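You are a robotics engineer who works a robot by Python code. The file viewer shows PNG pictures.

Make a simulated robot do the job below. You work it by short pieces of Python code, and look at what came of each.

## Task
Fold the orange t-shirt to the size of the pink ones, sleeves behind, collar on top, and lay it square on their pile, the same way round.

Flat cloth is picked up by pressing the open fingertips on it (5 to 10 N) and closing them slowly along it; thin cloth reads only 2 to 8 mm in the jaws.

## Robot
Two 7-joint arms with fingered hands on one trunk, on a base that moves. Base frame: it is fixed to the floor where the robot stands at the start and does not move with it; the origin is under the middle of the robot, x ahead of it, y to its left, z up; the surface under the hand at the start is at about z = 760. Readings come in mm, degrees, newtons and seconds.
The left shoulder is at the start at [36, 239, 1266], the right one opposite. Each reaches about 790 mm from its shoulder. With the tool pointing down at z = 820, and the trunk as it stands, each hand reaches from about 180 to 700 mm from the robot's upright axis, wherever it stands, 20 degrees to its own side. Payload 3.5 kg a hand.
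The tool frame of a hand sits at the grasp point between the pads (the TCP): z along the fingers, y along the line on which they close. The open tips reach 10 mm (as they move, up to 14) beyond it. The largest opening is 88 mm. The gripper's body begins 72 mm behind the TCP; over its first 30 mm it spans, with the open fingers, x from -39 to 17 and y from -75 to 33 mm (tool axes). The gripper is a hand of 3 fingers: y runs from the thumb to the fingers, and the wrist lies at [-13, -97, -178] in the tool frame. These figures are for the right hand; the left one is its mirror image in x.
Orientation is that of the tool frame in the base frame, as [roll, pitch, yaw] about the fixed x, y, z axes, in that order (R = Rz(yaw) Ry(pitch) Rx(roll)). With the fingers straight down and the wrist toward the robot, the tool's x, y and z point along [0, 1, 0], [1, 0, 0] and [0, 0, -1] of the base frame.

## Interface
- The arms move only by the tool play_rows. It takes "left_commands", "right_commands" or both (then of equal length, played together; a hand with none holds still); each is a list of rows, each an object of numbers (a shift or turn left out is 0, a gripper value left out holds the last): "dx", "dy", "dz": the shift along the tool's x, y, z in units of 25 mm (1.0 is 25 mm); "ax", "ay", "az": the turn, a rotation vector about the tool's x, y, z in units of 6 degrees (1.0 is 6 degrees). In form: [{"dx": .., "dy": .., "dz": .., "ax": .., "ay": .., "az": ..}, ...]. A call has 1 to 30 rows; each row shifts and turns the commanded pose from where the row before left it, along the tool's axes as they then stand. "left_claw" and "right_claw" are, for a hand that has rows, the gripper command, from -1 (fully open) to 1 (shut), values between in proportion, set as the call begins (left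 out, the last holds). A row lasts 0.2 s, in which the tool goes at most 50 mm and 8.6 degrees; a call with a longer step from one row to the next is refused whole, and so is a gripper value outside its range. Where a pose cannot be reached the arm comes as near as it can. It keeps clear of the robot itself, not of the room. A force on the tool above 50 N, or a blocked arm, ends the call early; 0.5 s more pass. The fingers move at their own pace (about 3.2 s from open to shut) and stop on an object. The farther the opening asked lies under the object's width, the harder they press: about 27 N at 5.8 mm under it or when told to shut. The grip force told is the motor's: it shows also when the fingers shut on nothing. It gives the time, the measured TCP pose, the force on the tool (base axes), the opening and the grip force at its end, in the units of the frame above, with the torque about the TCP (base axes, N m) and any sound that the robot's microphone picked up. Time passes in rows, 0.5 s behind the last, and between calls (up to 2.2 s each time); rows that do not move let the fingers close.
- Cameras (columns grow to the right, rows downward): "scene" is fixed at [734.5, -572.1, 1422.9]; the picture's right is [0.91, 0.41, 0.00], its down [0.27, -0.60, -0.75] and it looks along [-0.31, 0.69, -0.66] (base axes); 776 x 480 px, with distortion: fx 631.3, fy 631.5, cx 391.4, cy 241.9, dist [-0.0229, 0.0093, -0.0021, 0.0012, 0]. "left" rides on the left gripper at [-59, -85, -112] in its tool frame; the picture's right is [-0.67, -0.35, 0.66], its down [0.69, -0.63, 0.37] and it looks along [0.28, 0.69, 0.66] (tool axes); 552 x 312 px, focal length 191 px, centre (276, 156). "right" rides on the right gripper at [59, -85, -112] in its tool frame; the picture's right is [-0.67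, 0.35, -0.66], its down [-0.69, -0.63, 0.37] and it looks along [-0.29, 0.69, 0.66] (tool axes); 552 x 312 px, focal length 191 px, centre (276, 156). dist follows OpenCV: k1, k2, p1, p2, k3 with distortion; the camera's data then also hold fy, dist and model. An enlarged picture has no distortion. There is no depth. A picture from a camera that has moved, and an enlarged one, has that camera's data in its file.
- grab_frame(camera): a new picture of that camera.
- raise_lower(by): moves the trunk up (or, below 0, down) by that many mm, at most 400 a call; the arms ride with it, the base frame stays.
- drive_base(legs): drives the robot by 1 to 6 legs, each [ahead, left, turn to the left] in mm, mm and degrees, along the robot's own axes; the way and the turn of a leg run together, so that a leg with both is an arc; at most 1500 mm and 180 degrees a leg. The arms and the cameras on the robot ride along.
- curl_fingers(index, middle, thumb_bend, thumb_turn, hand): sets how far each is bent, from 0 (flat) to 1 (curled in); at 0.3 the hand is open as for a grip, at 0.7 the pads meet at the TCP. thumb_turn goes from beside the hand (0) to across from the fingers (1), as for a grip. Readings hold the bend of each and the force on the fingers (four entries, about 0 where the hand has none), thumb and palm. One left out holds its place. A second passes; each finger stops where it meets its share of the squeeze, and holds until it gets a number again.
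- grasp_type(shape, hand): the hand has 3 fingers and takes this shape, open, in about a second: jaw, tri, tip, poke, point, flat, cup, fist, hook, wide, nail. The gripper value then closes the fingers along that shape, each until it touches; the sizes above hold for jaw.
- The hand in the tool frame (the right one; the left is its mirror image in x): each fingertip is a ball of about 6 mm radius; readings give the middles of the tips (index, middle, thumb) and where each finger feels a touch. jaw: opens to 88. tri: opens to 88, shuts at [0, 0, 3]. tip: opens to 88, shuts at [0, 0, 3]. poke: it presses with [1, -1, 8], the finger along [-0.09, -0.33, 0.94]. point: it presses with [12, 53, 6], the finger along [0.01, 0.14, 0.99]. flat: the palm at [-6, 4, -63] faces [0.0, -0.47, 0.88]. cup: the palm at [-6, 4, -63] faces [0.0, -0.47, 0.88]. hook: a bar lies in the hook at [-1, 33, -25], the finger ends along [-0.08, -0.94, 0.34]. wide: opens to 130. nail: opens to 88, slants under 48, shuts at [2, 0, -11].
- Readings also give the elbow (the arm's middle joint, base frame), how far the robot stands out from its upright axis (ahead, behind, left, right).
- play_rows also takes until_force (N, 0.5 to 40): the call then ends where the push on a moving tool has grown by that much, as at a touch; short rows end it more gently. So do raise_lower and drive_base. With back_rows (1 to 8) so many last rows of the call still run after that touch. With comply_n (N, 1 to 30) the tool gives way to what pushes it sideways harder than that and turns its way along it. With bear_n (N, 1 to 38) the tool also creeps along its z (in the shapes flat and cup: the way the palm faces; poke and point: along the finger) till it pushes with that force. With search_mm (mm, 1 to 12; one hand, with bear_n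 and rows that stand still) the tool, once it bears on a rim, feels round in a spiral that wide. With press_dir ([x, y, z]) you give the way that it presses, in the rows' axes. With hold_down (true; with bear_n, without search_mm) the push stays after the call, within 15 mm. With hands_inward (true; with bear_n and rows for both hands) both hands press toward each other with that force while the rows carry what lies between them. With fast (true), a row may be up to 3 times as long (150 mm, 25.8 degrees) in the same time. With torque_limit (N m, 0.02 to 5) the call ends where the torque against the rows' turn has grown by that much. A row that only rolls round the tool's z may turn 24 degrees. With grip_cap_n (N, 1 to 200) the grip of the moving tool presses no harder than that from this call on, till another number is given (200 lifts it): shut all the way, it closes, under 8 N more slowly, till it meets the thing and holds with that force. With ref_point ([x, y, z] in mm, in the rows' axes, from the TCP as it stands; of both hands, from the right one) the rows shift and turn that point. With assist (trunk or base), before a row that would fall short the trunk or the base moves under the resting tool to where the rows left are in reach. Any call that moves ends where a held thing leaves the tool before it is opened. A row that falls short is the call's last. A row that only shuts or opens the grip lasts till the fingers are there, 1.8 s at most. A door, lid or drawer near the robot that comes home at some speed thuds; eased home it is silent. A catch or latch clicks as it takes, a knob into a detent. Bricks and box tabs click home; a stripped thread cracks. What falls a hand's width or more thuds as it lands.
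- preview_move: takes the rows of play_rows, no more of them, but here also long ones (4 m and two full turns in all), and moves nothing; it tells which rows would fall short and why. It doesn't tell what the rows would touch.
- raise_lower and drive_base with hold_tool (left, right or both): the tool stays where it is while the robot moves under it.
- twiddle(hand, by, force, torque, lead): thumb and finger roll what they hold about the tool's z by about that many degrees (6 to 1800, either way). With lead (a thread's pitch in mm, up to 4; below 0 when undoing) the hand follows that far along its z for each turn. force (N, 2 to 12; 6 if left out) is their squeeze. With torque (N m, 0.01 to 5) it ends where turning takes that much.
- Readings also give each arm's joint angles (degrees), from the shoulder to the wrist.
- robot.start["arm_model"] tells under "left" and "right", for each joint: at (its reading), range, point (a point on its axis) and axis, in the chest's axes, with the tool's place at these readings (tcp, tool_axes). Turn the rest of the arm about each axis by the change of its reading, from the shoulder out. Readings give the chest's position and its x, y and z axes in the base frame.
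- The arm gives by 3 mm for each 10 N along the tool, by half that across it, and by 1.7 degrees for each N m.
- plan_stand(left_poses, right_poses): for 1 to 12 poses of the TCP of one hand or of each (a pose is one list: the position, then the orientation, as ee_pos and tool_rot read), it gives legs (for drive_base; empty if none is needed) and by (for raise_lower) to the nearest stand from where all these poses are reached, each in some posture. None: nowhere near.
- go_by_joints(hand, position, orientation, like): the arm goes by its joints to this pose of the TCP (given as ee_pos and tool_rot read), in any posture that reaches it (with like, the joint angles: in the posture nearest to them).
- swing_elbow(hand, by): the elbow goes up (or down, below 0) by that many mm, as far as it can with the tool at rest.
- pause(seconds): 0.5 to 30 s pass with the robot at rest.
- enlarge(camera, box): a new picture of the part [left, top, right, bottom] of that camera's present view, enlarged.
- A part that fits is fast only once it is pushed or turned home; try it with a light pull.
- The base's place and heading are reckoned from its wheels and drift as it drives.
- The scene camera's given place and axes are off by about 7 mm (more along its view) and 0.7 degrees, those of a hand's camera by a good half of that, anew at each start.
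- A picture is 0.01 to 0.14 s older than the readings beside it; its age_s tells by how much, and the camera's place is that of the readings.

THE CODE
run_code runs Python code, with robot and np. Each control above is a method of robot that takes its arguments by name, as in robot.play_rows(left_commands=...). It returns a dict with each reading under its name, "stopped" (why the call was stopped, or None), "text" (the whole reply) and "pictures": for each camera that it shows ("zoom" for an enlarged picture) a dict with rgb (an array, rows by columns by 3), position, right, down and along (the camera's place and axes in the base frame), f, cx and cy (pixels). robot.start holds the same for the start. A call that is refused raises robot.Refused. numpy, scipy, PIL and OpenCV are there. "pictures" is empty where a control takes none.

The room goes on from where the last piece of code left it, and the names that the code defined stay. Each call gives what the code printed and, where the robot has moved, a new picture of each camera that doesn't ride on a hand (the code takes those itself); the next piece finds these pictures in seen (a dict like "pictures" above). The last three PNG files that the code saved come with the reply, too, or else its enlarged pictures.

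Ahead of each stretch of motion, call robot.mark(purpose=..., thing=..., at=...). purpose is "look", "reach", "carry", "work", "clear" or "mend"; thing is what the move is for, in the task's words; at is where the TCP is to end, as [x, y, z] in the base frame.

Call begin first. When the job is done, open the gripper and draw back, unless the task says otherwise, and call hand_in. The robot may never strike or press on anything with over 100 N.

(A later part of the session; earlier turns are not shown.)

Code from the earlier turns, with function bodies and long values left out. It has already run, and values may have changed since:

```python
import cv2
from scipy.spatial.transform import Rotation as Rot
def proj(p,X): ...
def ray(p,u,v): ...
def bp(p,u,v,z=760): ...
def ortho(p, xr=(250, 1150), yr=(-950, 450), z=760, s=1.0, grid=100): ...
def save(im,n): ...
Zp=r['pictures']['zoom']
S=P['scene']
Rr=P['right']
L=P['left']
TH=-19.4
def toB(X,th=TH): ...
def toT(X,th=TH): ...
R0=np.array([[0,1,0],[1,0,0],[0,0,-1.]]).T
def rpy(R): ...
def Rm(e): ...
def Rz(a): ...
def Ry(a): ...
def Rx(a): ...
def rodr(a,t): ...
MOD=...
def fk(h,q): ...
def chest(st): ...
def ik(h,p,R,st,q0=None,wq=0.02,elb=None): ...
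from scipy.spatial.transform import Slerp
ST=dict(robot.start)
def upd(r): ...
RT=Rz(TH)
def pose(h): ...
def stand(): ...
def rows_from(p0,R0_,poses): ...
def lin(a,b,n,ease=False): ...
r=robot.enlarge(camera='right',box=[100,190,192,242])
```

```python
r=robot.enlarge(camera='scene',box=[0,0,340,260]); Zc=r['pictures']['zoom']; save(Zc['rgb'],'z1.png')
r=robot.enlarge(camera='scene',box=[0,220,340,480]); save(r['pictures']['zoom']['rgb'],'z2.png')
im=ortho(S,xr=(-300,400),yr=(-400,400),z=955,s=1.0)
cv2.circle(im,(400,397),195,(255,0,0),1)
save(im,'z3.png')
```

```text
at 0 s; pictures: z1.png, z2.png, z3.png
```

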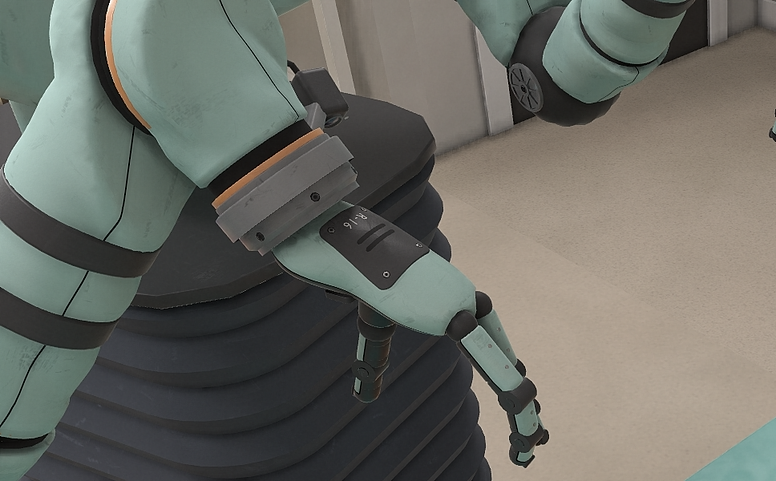

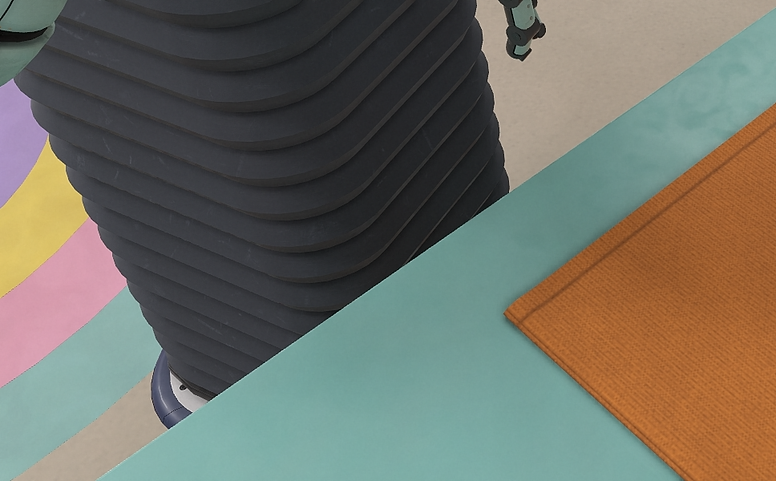

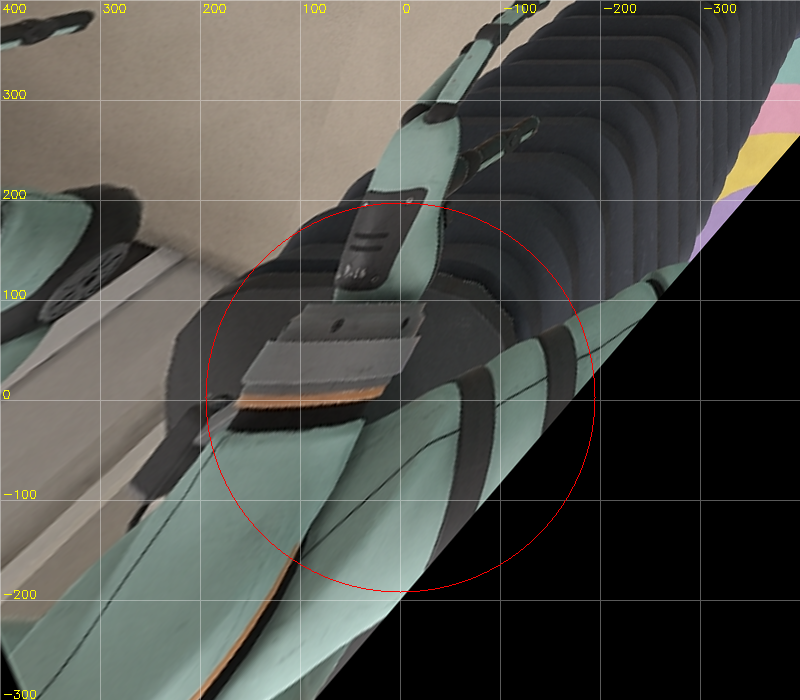

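```python
def ori(yaw,tilt=0,lean=0): return Rz(yaw)@Ry(-tilt)@Rx(lean)@R0
def segd(a,b,c,d):
    t=np.linspace(0,1,12)[:,None]; A=a+(b-a)*t; B=c+(d-c)*t
    return np.min(np.linalg.norm(A[:,None]-B[None],axis=2))
def caps(h,p,R,pts):
    sx=1 if h=='right' else -1
    p=np.asarray(p,float)
    return [(pts[1],pts[3],58),(pts[3],pts[5],58),(pts[5],p+R@[-8*sx,-55,-120],48),(p+R@[-8*sx,-55,-120],p+R@[0,10,-65],28),(p+R@[0,10,-65],p,20),(p+R@[59*sx,-85,-112],p+R@[62*sx,-100,-130],22)]
def evalpath(PL,PR,st,verbose=True,ql=None,qr=None):
    worst=[0,1e9,1e9]
    for (pl,Rl),(pr,Rr_) in zip(PL,PR):
        ql,el,al,tl=ik('left',pl,Rl,st,ql); qr,er,ar,tr=ik('right',pr,Rr_,st,qr)
        cl,cr=caps('left',pl,Rl,tl),caps('right',pr,Rr_,tr)
        gap=min(segd(a[0],a[1],b[0],b[1])-a[2]-b[2] for a in cl for b in cr)
        if verbose: print('L',np.round(ql).astype(int),'%.1f'%el,'elb',np.round(tl[3]).astype(int),'| R',np.round(qr).astype(int),'%.1f'%er,'elb',np.round(tr[3]).astype(int),'gap %.0f'%gap)
        worst=[max(worst[0],el,er),min(worst[1],gap),min(worst[2],ql[3],qr[3])]
    return np.round(worst,1)
print(ori(-90,0,8)[:,2], ori(90,0,0)[:,1])
vp=222;vq=20
def roll(R,a): return Rx(a)@R    # about u; + turns the fingers toward +v
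key=[(vp,768,0),(vp-200,950,0),(vp-90,860,-20),(vp+10,785,-35),(vq+20,768,0),(vq+220,950,0),(vq+20,785,35)]
for st in [(130,140,-48,-200),(130,170,-48,-170),(130,200,-55,-170),(130,120,-40,-200),(130,220,-60,-150)]:
    PL=[((888,v,z),roll(ori(-90,0,8),a)) for v,z,a in key]; PR=[((464,v,z),roll(ori(90,0,0),a)) for v,z,a in key]
    print(st); print(evalpath(PL,PR,st))
```

```text
[ 0.1  0.  -1. ] [0. 1. 0.]
(130, 140, -48, -200)
L [  35   46   46   47   80 -116  -51] 0.0 elb [590 304 916] | R [ 93 -21 -88  59 133 -57 -39] 1.2 elb [ 278  -71 1022] gap 47
L [  67   41   32   42   71 -121  -26] 0.0 elb [ 617  184 1022] | R [103  14 -75  76 154 -81 -38] 0.0 elb [ 227 -218 1128] gap 105
L [  44   40   55   53   89 -124  -39] 0.0 elb [598 257 927] | R [114 -10 -86  69 140 -72 -24] 0.0 elb [ 278  -94 1130] gap 36
L [  38   57   72   11   90 -115  -74] 2.6 elb [606 346 968] | R [117 -21 -90  71 124 -61 -11] 44.9 elb [ 284  -35 1115] gap 0
L [ 66  44  34   4  55 -82 -66] 7.1 elb [ 622  202 1025] | R [ 84   3 -84  71 135 -69 -48] 0.0 elb [ 235 -198 1010] gap 181
L [  39   66   27   51  114 -131  -24] 0.0 elb [ 616  351 1006] | R [115 -15 -70  63 145 -70 -25] 0.0 elb [ 281  -67 1130] gap -21
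L [ 71  40 -29  11  77 -91 -39] 8.4 elb [ 602  144 1029] | R [ 64   2 -65  57 156 -87 -66] 0.0 elb [ 198 -192  922] gap 178
[ 44.9 -21.5   4. ]
(130, 170, -48, -170)
L [  35   44   42   43   78 -107  -56] 0.0 elb [588 322 941] | R [ 70 -21 -73  59 109 -76 -33] 0.1 elb [249 -49 969] gap 78
L [  67   39   28   37   67 -111  -32] 0.0 elb [ 613  204 1049] | R [ 86  10 -59  76 140 -99 -27] 0.0 elb [ 222 -197 1074] gap 130
L [  43   38   51   50   86 -114  -46] 0.0 elb [592 280 948] | R [ 92 -10 -73  71 120 -91 -15] 0.0 elb [ 270  -98 1069] gap 64
L [  39   53   70   11   88 -109  -79] 4.7 elb [605 360 983] | R [104 -21 -90  70 114 -68 -10] 37.4 elb [ 284  -28 1095] gap 25
L [ 61  38  37  13  52 -79 -64] 0.1 elb [ 609  217 1017] | R [ 75   4 -78  66 129 -77 -50] 0.0 elb [ 219 -171 1001] gap 191
L [  71   41   85   55   41 -152  -43] 0.0 elb [ 621  225 1058] | R [104 -13 -68  68 136 -74 -22] 0.0 elb [ 281  -67 1120] gap -30
L [ 71  30  43  11   5 -86 -45] 17.8 elb [ 595  163 1045] | R [ 61  -1 -58  47 153 -98 -67] 0.0 elb [ 196 -148  937] gap 198
[ 37.4 -29.9  11.1]
(130, 200, -55, -170)
L [  28   43   50   52   79 -111  -50] 0.0 elb [590 328 919] | R [ 87 -21 -89  56 134 -62 -49] 2.4 elb [ 244  -31 1027] gap 77
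L [  61   42   34   46   68 -117  -26] 0.0 elb [ 620  204 1027] | R [100   8 -76  65 158 -91 -47] 0.0 elb [ 200 -151 1134] gap 132
L [  38   39   58   58   86 -118  -41] 0.0 elb [596 277 931] | R [108 -11 -87  67 138 -75 -34] 0.0 elb [ 249  -58 1133] gap 64
L [  29   49   74   27   97 -115  -69] 0.0 elb [604 353 946] | R [105 -21 -90  72 114 -67 -15] 40.0 elb [ 259  -14 1099] gap 18
L [ 49  36  40  34  57 -90 -53] 0.0 elb [602 221 964] | R [ 77  -4 -77  54 134 -85 -57] 0.0 elb [ 202 -117 1004] gap 170
L [  28   62   37   61  110 -129  -20] 0.0 elb [623 376 997] | R [105 -16 -67  65 140 -79 -28] 0.0 elb [ 255  -39 1118] gap 12
L [ 67  41 -16  11  65 -87 -37] 12.5 elb [ 606  163 1044] | R [  72  -17  -54   12  162 -118  -73] 1.5 elb [222 -57 986] gap 203
[40.  12.4 11. ]
(130, 120, -40, -200)
L [  47   46   35   31   77 -107  -60] 0.1 elb [589 305 954] | R [ 69 -21 -67  63 101 -79 -21] 0.1 elb [277 -81 936] gap 62
L [  80   39   22   20   65 -106  -40] 0.0 elb [ 602  194 1081] | R [ 84  12 -53  85 135 -99 -12] 0.0 elb [ 263 -245 1038] gap 118
L [  52   40   45   40   87 -115  -48] 0.0 elb [591 271 957] | R [ 92  -9 -68  74 118 -96  -2] 0.0 elb [ 306 -129 1042] gap 48
L [  47   52   69   11   83 -111  -76] 11.3 elb [589 346 972] | R [114 -21 -90  67 124 -66  -6] 36.7 elb [ 309  -39 1101] gap 1
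L [ 67  35  36  11  50 -83 -65] 3.0 elb [ 598  206 1008] | R [ 81  11 -83  80 128 -64 -40] 0.0 elb [ 261 -237 1007] gap 172
L [  70   46   64   40   59 -148  -37] 0.0 elb [ 612  263 1043] | R [112 -10 -70  67 139 -68 -18] 0.0 elb [ 309  -90 1129] gap -41
L [ 74  30   5  11  42 -89 -43] 18.9 elb [ 583  151 1030] | R [ 58  11 -62  70 148 -78 -62] 0.0 elb [ 207 -237  904] gap 175
[ 36.7 -41.1  11. ]
(130, 220, -60, -150)
L [  22   43   54   53   79 -108  -52] 0.0 elb [589 332 927] | R [ 83 -21 -90  57 132 -62 -54] 11.8 elb [ 219  -21 1033] gap 85
L [  54   44   37   50   69 -117  -25] 0.0 elb [ 623  207 1024] | R [ 99   1 -76  54 159 -97 -52] 0.0 elb [ 192 -109 1138] gap 136
L [  33   39   62   60   86 -116  -42] 0.0 elb [594 280 936] | R [106 -15 -87  61 138 -77 -39] 0.0 elb [ 233  -31 1133] gap 69
L [  23   49   79   27   98 -114  -71] 0.0 elb [606 354 953] | R [ 98 -21 -90  74 107 -68 -18] 46.2 elb [ 235  -13 1090] gap 29
L [ 44  38  44  36  57 -89 -54] 0.0 elb [603 223 969] | R [ 76 -14 -71  37 133 -93 -65] 0.0 elb [ 197  -55 1013] gap 174
L [  18   62   44   65  110 -126  -21] 0.0 elb [ 623  386 1000] | R [ 99 -20 -64  61 136 -85 -30] 0.0 elb [ 237  -14 1110] gap 23
L [ 63  43 -10  11  61 -85 -37] 11.2 elb [ 611  163 1053] | R [  72  -19  -59   11  162 -115  -77] 16.9 elb [ 202  -34 1004] gap 212
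[46.2 23.4 11. ]
at 0 s; pictures: none, as the robot has not moved
```

```python
import itertools
def margin(q,h): return np.min(np.minimum(q-MOD[h]['rg'][:,0],MOD[h]['rg'][:,1]-q))
def shoulder(h,st):
    cp,cR=chest(st); return cp+cR@np.array([38,239 if h=='left' else -237,20.5])
# wrist centre in the tool frame, and greatest shoulder-wrist distance
for h in ('left','right'):
    m=MOD[h]
    def inter(idx):
        A=sum(np.eye(3)-np.outer(m['ax'][i],m['ax'][i]) for i in idx); b=sum((np.eye(3)-np.outer(m['ax'][i],m['ax'][i]))@m['pt'][i] for i in idx)
        return np.linalg.solve(A,b)
    s=inter([0,1,2]); w=inter([4,5,6]); wt=m['R'].T@(w-m['tcp']); m['s']=s; m['w']=wt
    ds=[]
    for j4 in (2,10,20,30,60,120,144):
        q=m['at'].copy(); q[3]=j4; p,R,_=fk(h,q); ds.append(np.linalg.norm(p+R@wt-s))
    print(h,s,wt,np.round(ds))
def wr(h,p,R,st):
    cp,cR=chest(st); return cR.T@(np.asarray(p)+R@MOD[h]['w']-cp)-MOD[h]['s']
def cands(PL,PR,dmax=572,u0=132):
    out=[]
    for v in range(-200,500,20):
        for hd in range(-75,76,5):
            for dz in (-120,-160,-200):
                st=(u0,v,hd,dz)
                wl=np.array([wr('left',p,R,st) for p,R in PL]); w2=np.array([wr('right',p,R,st) for p,R in PR])
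                d=max(np.linalg.norm(wl,axis=1).max(),np.linalg.norm(w2,axis=1).max())
                cross=max(np.degrees(np.arctan2(-wl[:,1],wl[:,0])).max(),np.degrees(np.arctan2(w2[:,1],w2[:,0])).max())
                if d<dmax: out.append((round(cross),round(d),st))
    return sorted(out)
keyL=[(vp,768,0,0),(vp-200,950,0,0),(vp-90,860,-15,-8),(vp+5,785,-35,-20)]
PL=[((888,v,z),roll(ori(-90,0,10),a)) for v,z,a,b in keyL]; PR=[((464,v,z),roll(ori(90,0,0),b)) for v,z,a,b in keyL]
c=cands(PL,PR); print('left fold, left hand far',c[:6]); 
if c: print(evalpath(PL,PR,c[0][2]))
keyR=[(vq,768,0,0),(vq+200,950,0,0),(vq+90,860,8,15),(vq-5,785,20,35)]
PL=[((888,v,z),roll(ori(-90,0,10),a)) for v,z,a,b in keyR]; PR=[((464,v,z),roll(ori(90,0,0),b)) for v,z,a,b in keyR]
c=cands(PL,PR); print('right fold, left hand far',c[:6]); 
if c: print(evalpath(PL,PR,c[0][2]))
```

```text
left [ 44.5 239.3  13.5] [  12.7  -96.9 -177.8] [597. 599. 598. 591. 546. 349. 240.]
right [  41.3 -235.1   11.2] [ -12.7  -96.9 -177.8] [598. 600. 598. 591. 546. 349. 241.]
left fold, left hand far [(70, 569, (132, 240, -60, -200)), (71, 571, (132, 200, -55, -200)), (72, 563, (132, 220, -60, -200)), (74, 566, (132, 200, -60, -200)), (76, 570, (132, 180, -60, -200))]
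L [  24   41   55   63   80 -117  -41] 0.0 elb [591 338 876] | R [ 82 -21 -77  56 128 -78 -45] 0.2 elb [221  -2 985] gap 68
L [  61   44   36   49   67 -120  -22] 0.0 elb [ 626  209 1004] | R [  99    1  -64   51  158 -110  -43] 0.0 elb [ 192  -91 1094] gap 141
L [  38   39   59   67   83 -122  -32] 0.0 elb [603 278 900] | R [ 95  -8 -72  64 137 -90 -37] 0.0 elb [ 214  -55 1056] gap 73
L [  27   40   80   51   99 -122  -53] 0.0 elb [591 338 875] | R [108 -21 -90  64 134 -66 -35] 10.8 elb [ 244   20 1081] gap 22
[10.8 21.8 49.4]
right fold, left hand far [(73, 571, (132, 80, -50, -200)), (74, 571, (132, 100, -55, -200)), (75, 565, (132, 60, -50, -200)), (76, 568, (132, 80, -55, -200)), (76, 570, (132, 40, -50, -160)), (78, 571, (132, 60, -55, -200))]
L [  40   38   34   51   73 -103  -45] 0.0 elb [591 178 907] | R [  50  -21  -41   67   97 -119  -26] 0.0 elb [ 204 -138  878] gap 116
L [  29   69   37   54  118 -134  -26] 0.0 elb [ 612  313 1000] | R [125 -21 -72  56 155 -67 -31] 0.1 elb [ 274  -80 1148] gap -52
L [  34   55   24   61   96 -119  -28] 0.0 elb [610 252 947] | R [ 94  -6 -80  72 149 -58 -49] 0.0 elb [ 258 -211 1049] gap 66
L [  47   46    7   46   74 -105  -33] 0.0 elb [612 169 950] | R [ 69  -1 -75  57 162 -79 -71] 0.0 elb [ 207 -242  939] gap 162
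[  0.1 -52.1  45.6]
at 0 s; pictures: none, as the robot has not moved
```

```python
def leg_to(u,v,hd):
    s=stand(); d=Rz(-s[2])[:2,:2]@np.array([u-s[0],v-s[1]]); t=np.radians(hd-s[2])
    if abs(t)>1e-4:
        V=np.array([[np.sin(t),-(1-np.cos(t))],[1-np.cos(t),np.sin(t)]])/t; d=np.linalg.solve(V,d)
    return [float(d[0]),float(d[1]),float(hd-s[2])]
def mark(p,thing,at): robot.mark(purpose=p,thing=thing,at=[float(x) for x in toB(at)])
def show():
    print('t',ST['time_s'],'stopped',ST['stopped'],'stand',np.round(stand(),1))
    for h in('left','right'):
        p,R=pose(h); print(h,p,'z',np.round(R[:,2]*100),'y',np.round(R[:,1]*100),'F',ST[h+'_contact_force'],'w',ST[h+'_gripper_width'],'g',ST[h+'_grip_force'],'q',np.round(ST[h+'_joint angles']),'elb',toT(ST[h+'_elbow']))
def camT(p):
    q=dict(p)
    for k in('position','right','down','along'): q[k]=RT.T@np.asarray(p[k],float)
    return q
HIST=[]
def grab(c):
    p=camT(robot.grab_frame(camera=c)['pictures'][c]); HIST.append((ST['time_s'],c,p)); return p
def zoom(c,box):
    p=camT(robot.enlarge(camera=c,box=[int(b) for b in box])['pictures']['zoom']); HIST.append((ST['time_s'],c+'z',p)); return p
def big(p,n,f=2): save(cv2.resize(p['rgb'],None,fx=f,fy=f,interpolation=cv2.INTER_CUBIC),n)
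S0,L0,R0c,Zp0=camT(S),camT(L),camT(Rr),camT(Zp)
lg=leg_to(122,185,-50); print(lg)
mark('reach','orange t-shirt',(888,222,768))
r=upd(robot.drive_base(legs=[lg])); print(r['text'][:300]); show()
L1=grab('left');R1=grab('right'); big(L1,'l.png'); big(R1,'r.png')
```

```text
[71.16866479442716, 221.95710315044482, -69.5]
time_s: 3.3
left_ee_pos: [443.5, -320.1, 1084.7]
left_tool_rot: [-179.9, -0.1, 21.9]
left_contact_force: [-0.4, 0.6, -0.9]
left_moment: [-0.01, -0.01, 0.04]
left_gripper_width: 87.8
left_grip_force: 0.0
left_shape: jaw
left_bend: [0.3, 0.3, 0.3, 0.97]
left_finger forces: [0.0, 0.1, 0.1, 0.1, 0.1, 0.
t 3.3 stopped None stand [117.2 180.6 -48.9   0. ]
left [ 524.6 -154.6 1084.7] z [   0.    0. -100.] y [ 66. -75.  -0.] F [-0.4, 0.6, -0.9] w 87.8 g 0.0 q [  45.   -4.   -7.  103.   45. -138.   70.] elb [ 417.4  118.4 1055. ]
right [ 221.3 -273.  1053.2] z [   0.    0. -100.] y [ 66. -75.  -0.] F [-2.1, -1.5, 0.5] w 87.8 g 0.1 q [  24.   32.   -9.  134.   81. -142.   90.] elb [ -60.  -193.9 1033. ]
at 3 s; pictures: scene, l.png, r.png
```

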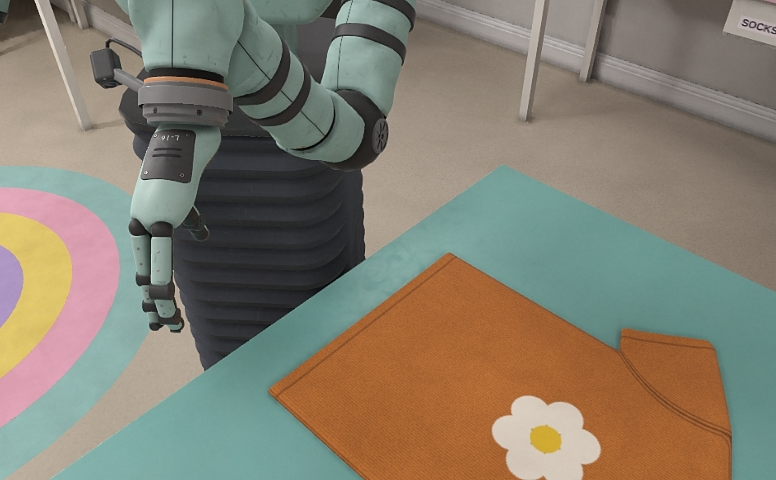

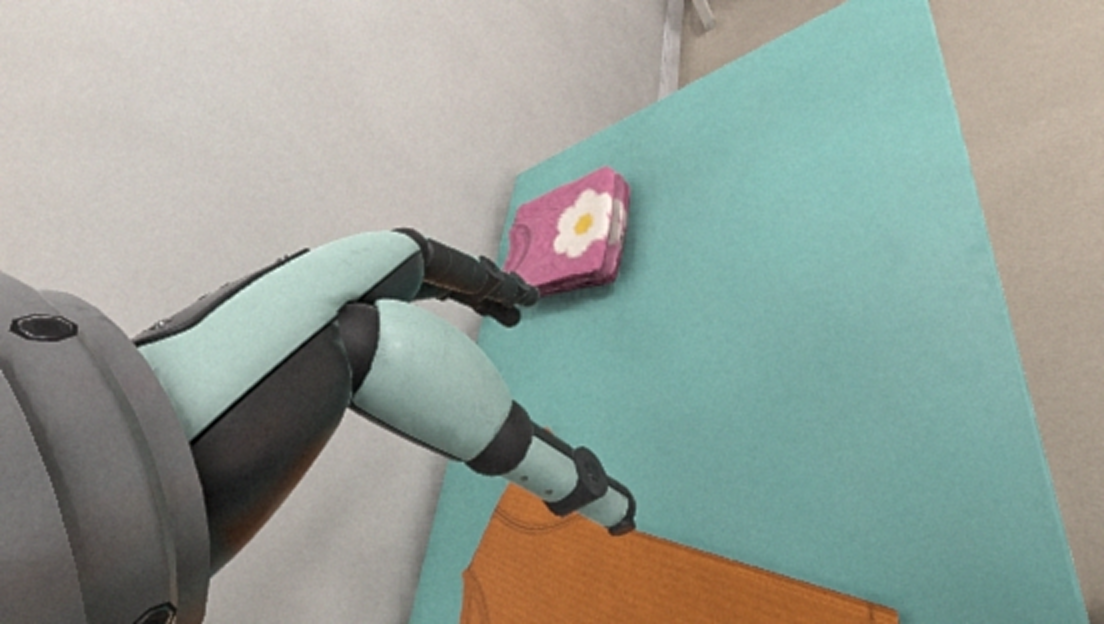

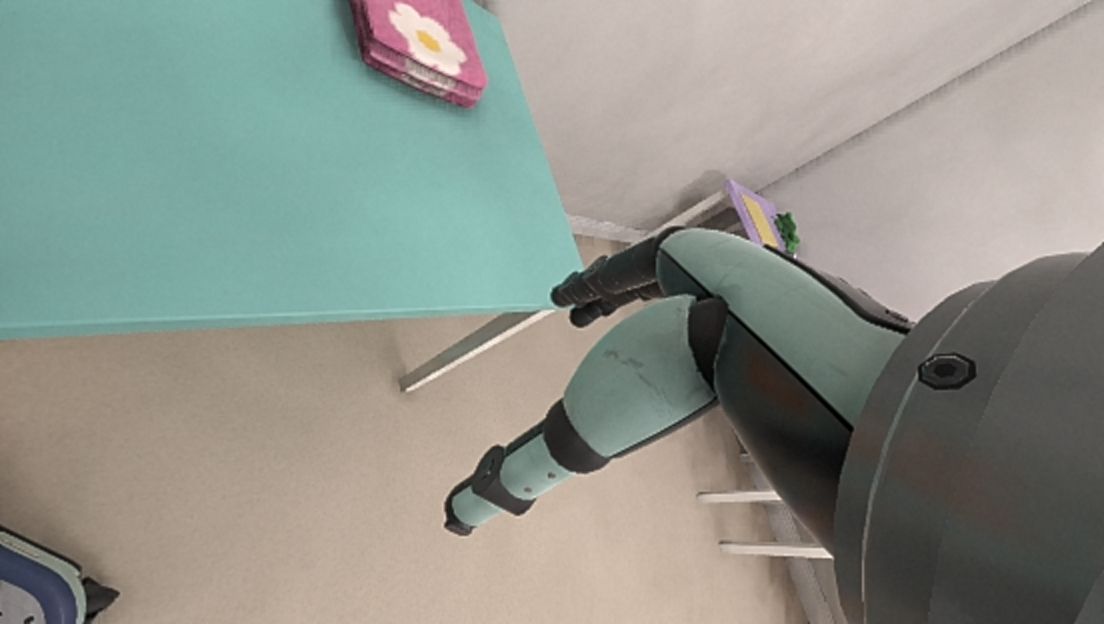

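```python
ZL=zoom('left',[235,78,341,153]); big(ZL,'z1.png')
ZR=zoom('right',[160,0,262,58]); big(ZR,'z2.png')
a=ortho(ZL,xr=(660,1020),yr=(-660,-320),z=803,s=1.6,grid=50); b=ortho(ZR,xr=(660,1020),yr=(-660,-320),z=803,s=1.6,grid=50); c=ortho(Zp0,xr=(660,1020),yr=(-660,-320),z=803,s=1.6,grid=50)
save(np.hstack([a,b,c]),'z3.png')
```

```text
at 3 s; pictures: z1.png, z2.png, z3.png
```

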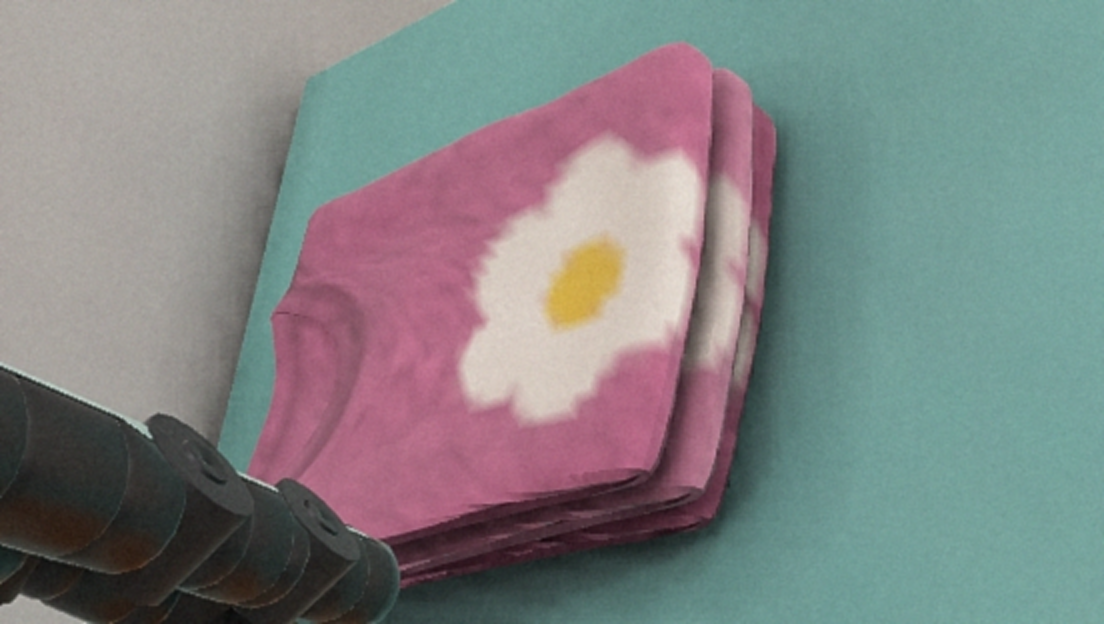

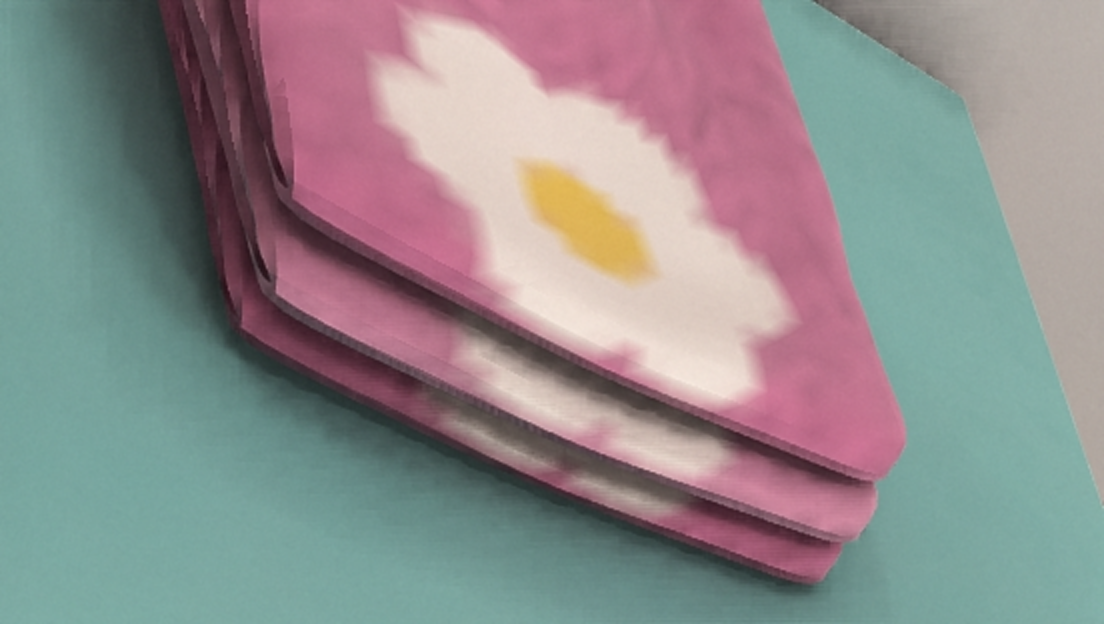

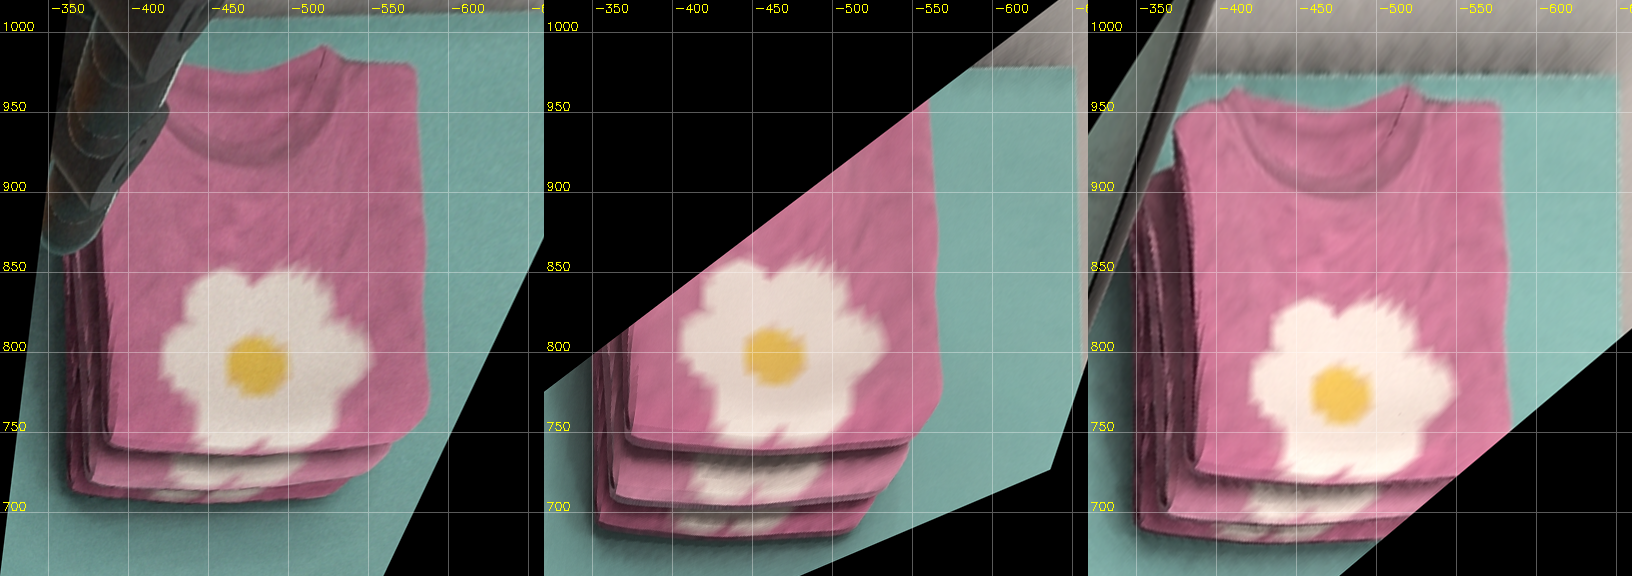

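```python
def bez(pts,Ra,Rb,n,s0=0,s1=1):
    pts=[np.asarray(p,float) for p in pts]; sl=Slerp([0,1],Rot.from_matrix([Ra,Rb])); out=[]
    for i in range(1,n+1):
        t=np.clip((i/n-s0)/(s1-s0),0,1); t=0.4*t+0.6*(3*t*t-2*t**3); q=pts
        while len(q)>1: q=[a*(1-t)+b*t for a,b in zip(q[:-1],q[1:])]
        out.append((q[0],sl(min(t,1)).as_matrix()))
    return out
def mk(PL=None,PR=None):
    kw={}
    if PL is not None: kw['left_commands']=rows_from(*pose('left'),PL)
    if PR is not None: kw['right_commands']=rows_from(*pose('right'),PR)
    return kw
def steps(kw):
    return {k:(round(max(np.linalg.norm([r['dx'],r['dy'],r['dz']]) for r in v)*25,1),round(max(np.linalg.norm([r['ax'],r['ay'],r['az']]) for r in v)*6,1)) for k,v in kw.items()}
def prev(PL=None,PR=None):
    kw=mk(PL,PR); print(steps(kw)); r=robot.preview_move(**kw); print('\n'.join(l for l in r['text'].split('\n') if 'fingertips' not in l)); return r
def play(PL=None,PR=None,**k):
    r=upd(robot.play_rows(**mk(PL,PR),**k))
    ex=[l for l in r['text'].split('\n') if not any(l.startswith(s) for s in('left_','right_','time_s','trunk','robot x','stands','chest'))]
    if ex: print('\n'.join(ex))
    return r
def sim(PL,PR,st=None,every=2):
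    return evalpath(PL[every-1::every],PR[every-1::every],st or stand(),True,ST['left_joint angles'],ST['right_joint angles'])
pl,Rl=pose('left'); pr,Rr_=pose('right')
n=22
PL=bez([pl,(780,-20,1070),(886,222,1040)],Rl,ori(-90,0,8),n,0,0.8)
PR=bez([pr,(480,-150,1050),(464,222,1040)],Rr_,ori(90),n)
prev(PL,PR); print(sim(PL,PR))
```

```text
{'left_commands': (np.float64(38.7), np.float64(3.1)), 'right_commands': (np.float64(33.6), np.float64(8.2))}
right hand would fall short: row 22 (row 22: the arm would meet the robot's body; short by 14.0 mm and 3.0 degrees; no clear posture reaches the last pose from here; it does with the base -71.0 mm ahead and 71.0 to the left and the trunk moved by -150.0; with assist the robot looks for a place from which the rows are in reach)
L [  44    1   -4  103   49 -135   63] 0.0 elb [ 440  135 1053] | R [  27   29  -12  131   78 -137   82] 0.0 elb [ -41 -194 1032] gap 193
L [  43    8    1  103   55 -131   53] 0.0 elb [ 470  161 1052] | R [  30   25  -15  127   77 -133   73] 0.0 elb [ -16 -193 1032] gap 230
L [  41   16    8  101   62 -127   40] 0.0 elb [ 499  194 1054] | R [  34   21  -19  123   77 -128   62] 0.0 elb [  14 -188 1034] gap 260
L [  39   23   16   96   69 -123   25] 0.0 elb [ 524  228 1061] | R [  37   16  -23  118   79 -123   50] 0.0 elb [  48 -179 1038] gap 284
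L [  37   29   23   88   76 -121    9] 0.0 elb [ 544  258 1072] | R [  41   10  -26  111   82 -120   38] 0.0 elb [  83 -165 1044] gap 304
L [  37   35   30   78   82 -121   -6] 0.0 elb [ 561  284 1088] | R [  45    3  -30  104   86 -118   27] 0.0 elb [ 119 -144 1052] gap 266
L [  38   41   35   67   86 -121  -20] 0.0 elb [ 577  306 1108] | R [  48   -4  -34   97   89 -118   16] 0.0 elb [ 152 -117 1063] gap 216
L [  39   47   38   56   87 -121  -32] 0.0 elb [ 589  322 1131] | R [  51  -12  -37   88   92 -117    7] 0.0 elb [ 181  -84 1077] gap 165
L [  40   50   39   49   87 -121  -39] 0.0 elb [ 596  330 1146] | R [  55  -20  -39   79   94 -117   -2] 0.0 elb [ 203  -48 1093] gap 115
L [  40   50   39   49   87 -121  -39] 0.0 elb [ 596  330 1146] | R [  65  -21  -48   70  102 -105  -12] 0.0 elb [ 227  -46 1130] gap 70
L [  40   50   39   49   87 -121  -39] 0.0 elb [ 596  330 1146] | R [ 78 -21 -58  63 113 -91 -22] 0.0 elb [ 248  -44 1176] gap 43
[ 0.  42.6 49.1]
at 3 s; pictures: scene
```

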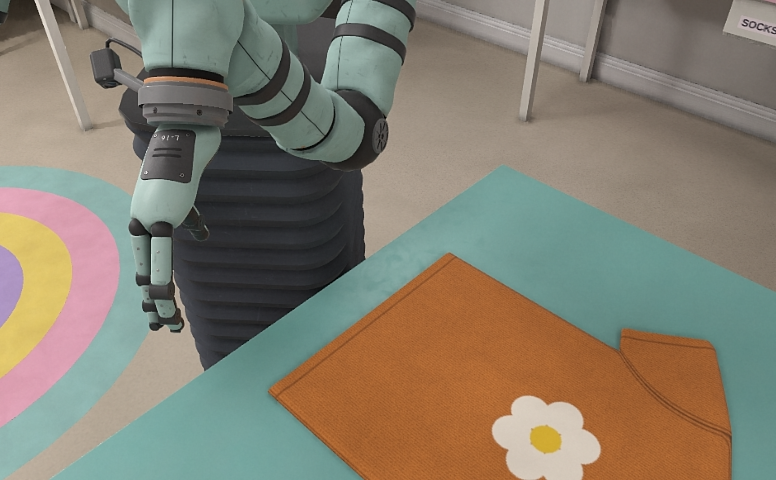

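```python
for z in (1040,1000,958,920):
  for yaw,lean in ((90,0),(90,8),(100,0),(80,0)):
    PR=bez([pr,(480,-150,1050),(464,222,z)],Rr_,ori(yaw,0,lean),24)
    r=robot.preview_move(**mk(bez([pl,(780,-20,1070),(886,222,z)],Rl,ori(-90,0,8),24,0,0.8),PR))
    print(z,yaw,lean,ori(yaw,0,lean)[:,2],' | '.join(l[:150] for l in r['text'].split('\n') if 'fingertips' not in l))
for z in (1040,958):
    r=robot.preview_move(**mk(bez([pl,(780,-20,1070),(886,20,z)],Rl,ori(-90,0,8),24,0,0.8),bez([pr,(480,-150,1050),(464,20,z)],Rr_,ori(90),24)))
    print('right line',z,' | '.join(l[:150] for l in r['text'].split('\n') if 'fingertips' not in l))
```

```text
1040 90 0 [ 0.  0. -1.] right hand would fall short: row 24 (row 24: the arm would meet the robot's body; short by 15.0 mm and 3.0 degrees; no clear posture reaches the last 
1040 90 8 [-0.1  0.  -1. ] right hand would fall short: row 23, 24 (row 23: the arm would meet the robot's body; short by 19.0 mm and 4.0 degrees; no clear posture reaches the l
1040 100 0 [ 0.  0. -1.] right hand would fall short: row 23, 24 (row 23: the arm would meet the robot's body; short by 16.0 mm and 3.0 degrees; no clear posture reaches the l
1040 80 0 [ 0.  0. -1.] every row is in reach
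1000 90 0 [ 0.  0. -1.] right hand would fall short: row 24 (row 24: the arm would meet the robot's body; short by 15.0 mm and 3.0 degrees; no clear posture reaches the last 
1000 90 8 [-0.1  0.  -1. ] right hand would fall short: row 22, 23, 24 (row 22: the arm would meet the robot's body; short by 5.0 mm and 1.0 degrees; no clear posture reaches th
1000 100 0 [ 0.  0. -1.] right hand would fall short: row 23, 24 (row 23: the arm would meet the robot's body; short by 18.0 mm and 4.0 degrees; no clear posture reaches the l
1000 80 0 [ 0.  0. -1.] every row is in reach
958 90 0 [ 0.  0. -1.] right hand would fall short: row 23, 24 (row 23: the arm would meet the robot's body; short by 6.0 mm and 1.0 degrees; no clear posture reaches the la
958 90 8 [-0.1  0.  -1. ] right hand would fall short: row 22, 23, 24 (row 22: the arm would meet the robot's body; short by 10.0 mm and 2.0 degrees; no clear posture reaches t
958 100 0 [ 0.  0. -1.] right hand would fall short: row 23, 24 (row 23: the arm would meet the robot's body; short by 19.0 mm and 4.0 degrees; no clear posture reaches the l
958 80 0 [ 0.  0. -1.] right hand would fall short: row 24 (row 24: the arm would meet the robot's body; short by 6.0 mm and 1.0 degrees; no clear posture reaches the last p
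920 90 0 [ 0.  0. -1.] right hand would fall short: row 23, 24 (row 23: the arm would meet the robot's body; short by 15.0 mm and 3.0 degrees; no clear posture reaches the l
920 90 8 [-0.1  0.  -1. ] right hand would fall short: row 22, 23, 24 (row 22: the arm would meet the robot's body; short by 17.0 mm and 3.0 degrees; no clear posture reaches t
920 100 0 [ 0.  0. -1.] right hand would fall short: row 22, 23, 24 (row 22: the arm would meet the robot's body; short by 10.0 mm and 2.0 degrees; no clear posture reaches t
920 80 0 [ 0.  0. -1.] right hand would fall short: row 24 (row 24: the arm would meet the robot's body; short by 14.0 mm and 2.0 degrees; no clear posture reaches the last 
right line 1040 every row is in reach
right line 958 left hand would fall short: row 19 (row 19: the arm is stretched; short by 6.0 mm and 1.0 degrees; the last pose is in reach with the trunk moved by -
at 3 s; pictures: scene
```

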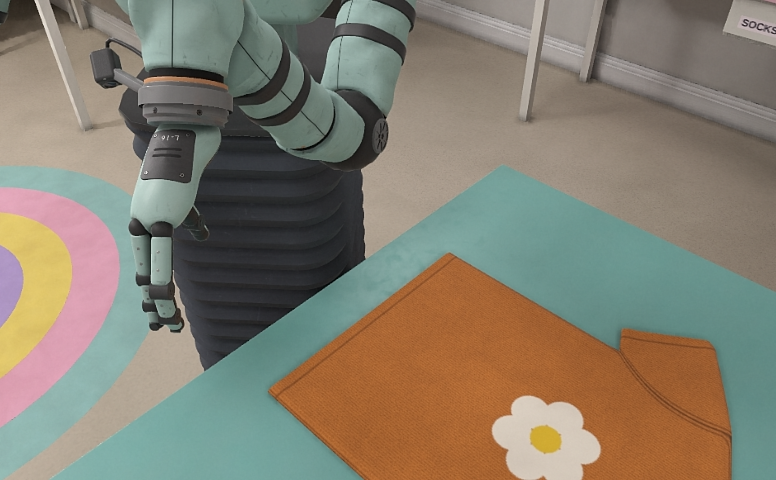

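```python
mark('reach','orange t-shirt',(888,222,768))
r=upd(robot.drive_base(legs=[leg_to(122,255,stand()[2])])); show()
pl,Rl=pose('left'); pr,Rr_=pose('right')
for z in (958,1030):
    PL=bez([pl,(780,30,1070),(886,222,z)],Rl,ori(-90,0,6),22,0,0.8)
    PR=bez([pr,(480,-100,1050),(464,222,z)],Rr_,ori(90,0,-3),22)
    prev(PL,PR)
print(sim(PL,PR))
```

```text
t 4.9 stopped None stand [126.3 256.1 -48.8   0. ]
left [ 528.8  -78.3 1085.7] z [  -0.    0. -100.] y [ 66. -75.  -0.] F [0.1, 0.1, -0.9] w 87.8 g 0.1 q [  45.   -4.   -7.  103.   45. -138.   70.] elb [ 422.2  192.1 1055. ]
right [ 225.8 -197.2 1054.4] z [   0.    0. -100.] y [ 66. -75.   0.] F [-0.5, -3.3, -1.7] w 87.8 g 0.1 q [  24.   32.   -9.  134.   81. -142.   90.] elb [ -54.6 -122.1 1033. ]
{'left_commands': (np.float64(35.8), np.float64(3.1)), 'right_commands': (np.float64(29.9), np.float64(8.2))}
every row is in reach
{'left_commands': (np.float64(35.0), np.float64(3.1)), 'right_commands': (np.float64(29.1), np.float64(8.2))}
every row is in reach
L [  44    1   -4  103   49 -135   64] 0.0 elb [ 446  208 1054] | R [  26   29  -11  131   78 -137   81] 0.0 elb [ -37 -119 1032] gap 193
L [  43    7    1  102   54 -131   54] 0.0 elb [ 477  232 1054] | R [  29   26  -14  128   77 -132   71] 0.0 elb [ -13 -118 1032] gap 230
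L [  42   15    6   99   60 -125   41] 0.0 elb [ 507  261 1058] | R [  33   22  -17  123   77 -126   59] 0.0 elb [  16 -114 1033] gap 257
L [  41   21   13   93   67 -120   26] 0.0 elb [ 532  289 1066] | R [  36   18  -20  118   79 -121   46] 0.0 elb [  47 -108 1037] gap 280
L [  41   27   19   85   73 -117   10] 0.0 elb [ 553  315 1078] | R [  40   12  -24  111   82 -118   33] 0.0 elb [  79  -97 1042] gap 302
L [  41   33   24   75   78 -115   -5] 0.0 elb [ 571  335 1094] | R [  43    7  -27  105   86 -117   21] 0.0 elb [ 111  -82 1049] gap 284
L [  42   38   28   64   81 -115  -18] 0.0 elb [ 586  352 1113] | R [  46    1  -30   98   91 -117   11] 0.0 elb [ 142  -61 1058] gap 242
L [  44   42   30   54   83 -115  -30] 0.0 elb [ 598  363 1132] | R [  49   -5  -34   91   95 -118    2] 0.0 elb [ 169  -37 1068] gap 198
L [  45   45   31   48   83 -114  -36] 0.0 elb [ 604  369 1145] | R [  52  -12  -37   85   98 -119   -6] 0.0 elb [ 191  -10 1079] gap 156
L [  45   45   31   48   83 -114  -36] 0.0 elb [ 604  369 1145] | R [  54  -17  -39   79  100 -120  -12] 0.0 elb [ 208   16 1089] gap 117
L [  45   45   31   48   83 -114  -36] 0.0 elb [ 604  369 1145] | R [  56  -21  -41   74  102 -120  -17] 0.0 elb [ 218   33 1099] gap 91
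[ 0.  91.5 47.9]
at 5 s; pictures: scene
```

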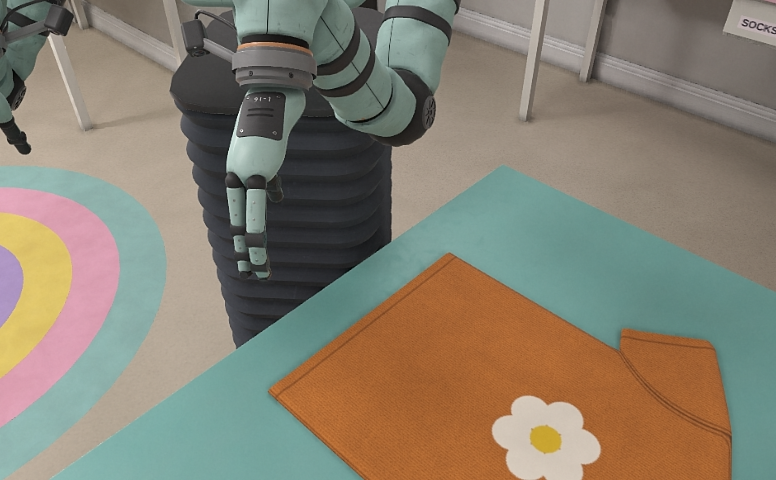

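```python
PL=bez([pl,(780,30,1070),(884,222,1005)],Rl,ori(-90,0,6),22,0,0.8)
PR=bez([pr,(480,-100,1050),(464,222,1005)],Rr_,ori(90,0,-3),22)
mark('reach','orange t-shirt',(886,222,768))
r=play(PL,PR,left_claw=-0.2,right_claw=-0.2)
if not r['stopped']:
    r=upd(robot.raise_lower(by=-170))
show(); print(ST['left_fingertips'],ST['right_fingertips'])
L2=grab('left');R2=grab('right');S2=grab('scene'); big(L2,'l.png'); big(R2,'r.png')
```

```text
left joints allow a turn about the tool's z of: [10.0, -170.0]
right joints allow a turn about the tool's z of: [110.0, -20.0]
the trunk leant on something, up to 16 N
t 10.7 stopped the arm was blocked (no touch is felt); the commanded pose is now the measured one stand [126.2 255.7 -48.8  -8.6]
left [885.1 221.2 991.6] z [ 10.  -0. -99.] y [  -0. -100.    0.] F [-0.4, 0.6, -1.2] w 52.6 g 0.0 q [  41.   48.   22.   46.   90. -105.  -40.] elb [ 602.   385.9 1132. ]
right [464.6 221.8 994. ] z [   5.    0. -100.] y [ -0. 100.   0.] F [-1.1, -1.2, 0.3] w 52.6 g 0.0 q [ 74.  -7. -65.  74. 114. -85. -29.] elb [ 231.6  -40.4 1149. ]
[[-5.7, 32.0, 4.0], [9.9, 32.4, 3.1], [-0.1, -32.6, 2.3]] [[4.7, 32.5, 3.3], [-9.3, 32.6, 3.5], [0.3, -32.8, 3.3]]
at 11 s; pictures: scene, l.png, r.png
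```

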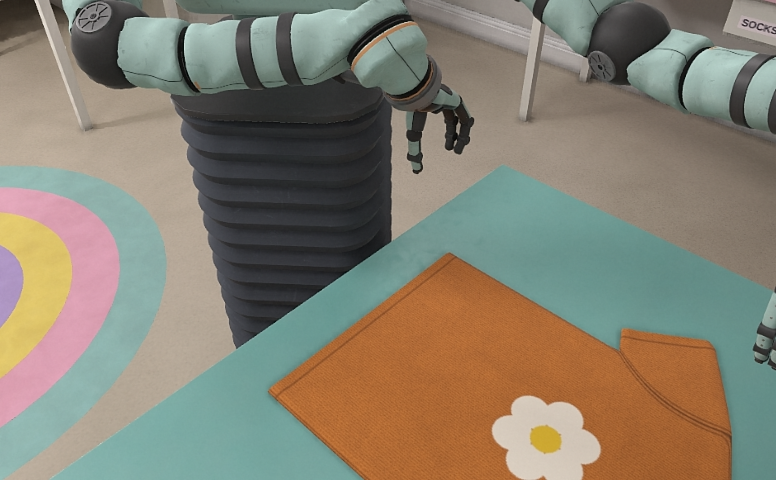

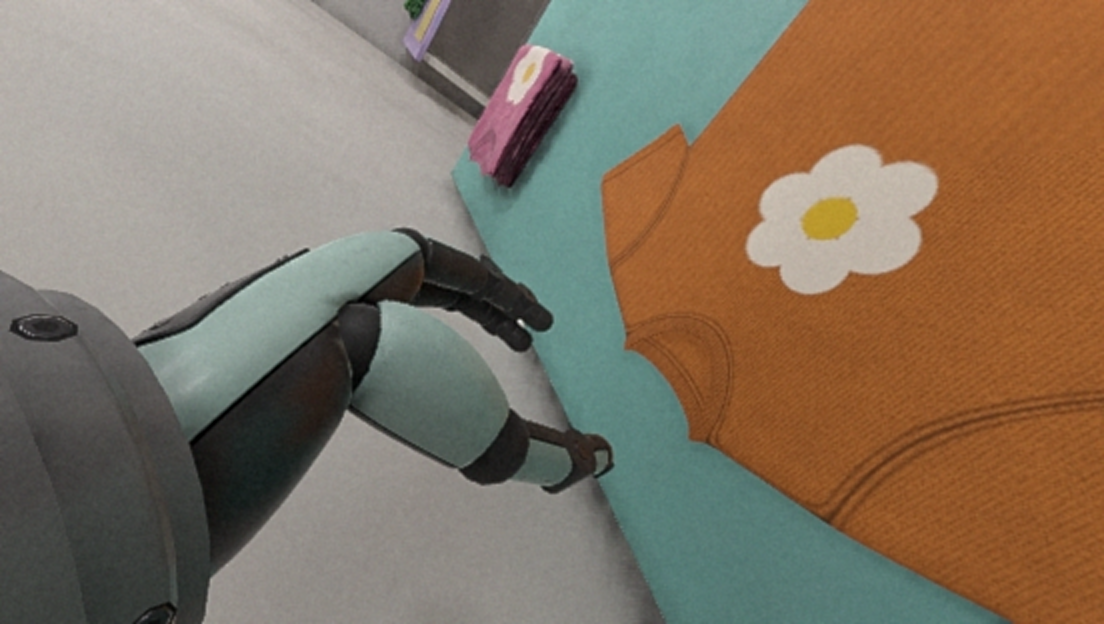

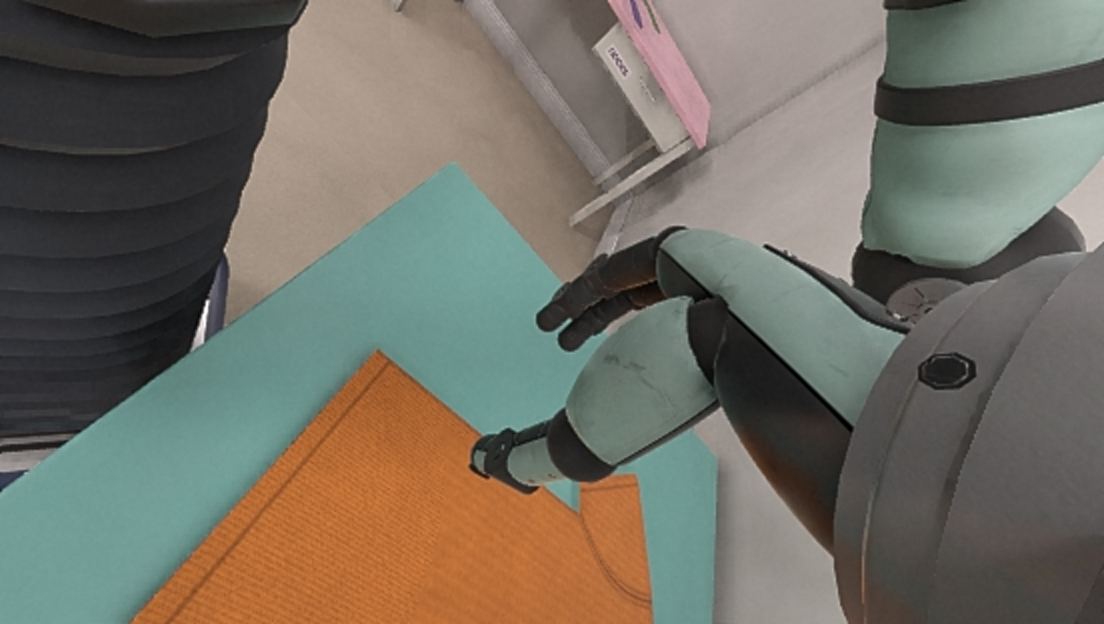

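```python
print(r['text'])
z=zoom('scene',[150,0,480,204]); save(z['rgb'],'z1.png')
z=zoom('right',[0,100,212,250]); big(z,'z2.png')
save(np.hstack([ortho(R2,xr=(250,1000),yr=(-100,600),z=762,s=1,grid=50),ortho(L2,xr=(250,1000),yr=(-200,500),z=762,s=1,grid=50)]),'z3.png')
```

```text
time_s: 10.7
left_ee_pos: [908.3, -85.4, 991.6]
left_tool_rot: [179.9, -5.8, -19.4]
left_contact_force: [-0.4, 0.6, -1.2]
left_moment: [-0.14, 0.0, 0.1]
left_gripper_width: 52.6
left_grip_force: 0.0
left_shape: jaw
left_bend: [0.46, 0.46, 0.47, 0.99]
left_finger forces: [0.1, 0.0, 0.1, 0.0, 0.1, 0.0]
left_fingertips: [[-5.7, 32.0, 4.0], [9.9, 32.4, 3.1], [-0.1, -32.6, 2.3]]
left_joint angles: [41.4, 48.0, 21.6, 46.2, 89.6, -105.2, -39.7]
left_elbow: [696.0, 164.0, 1132.0]
right_ee_pos: [511.9, 54.9, 994.0]
right_tool_rot: [179.8, 3.1, 160.6]
right_contact_force: [-1.1, -1.2, 0.3]
right_moment: [0.02, -0.24, -0.04]
right_gripper_width: 52.6
right_grip_force: 0.0
right_shape: jaw
right_bend: [0.46, 0.46, 0.46, 0.99]
right_finger forces: [0.0, 0.1, 0.0, 0.2, 0.1, 0.0]
right_fingertips: [[4.7, 32.5, 3.3], [-9.3, 32.6, 3.5], [0.3, -32.8, 3.3]]
right_joint angles: [73.5, -7.2, -65.0, 73.8, 114.0, -85.0, -29.0]
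right_elbow: [205.0, -115.0, 1149.0]
the trunk leant on something, up to 23 N
trunk travel left (down, up): [-328.0, 127.0]
robot x, y, heading: [204.0, 199.3, -68.2]
stands out: [580.0, 260.0, 660.0, 320.0]
chest position: [195.7, 215.2, 1252.5]
chest axes: [[0.3731, -0.9267, -0.0452], [0.9276, 0.3735, -0.0006], [0.0175, -0.0417, 0.999]]
stops so far: 1
stopped: the arm was blocked (no touch is felt); the commanded pose is now the measured one
at 11 s; pictures: z1.png, z2.png, z3.png
```

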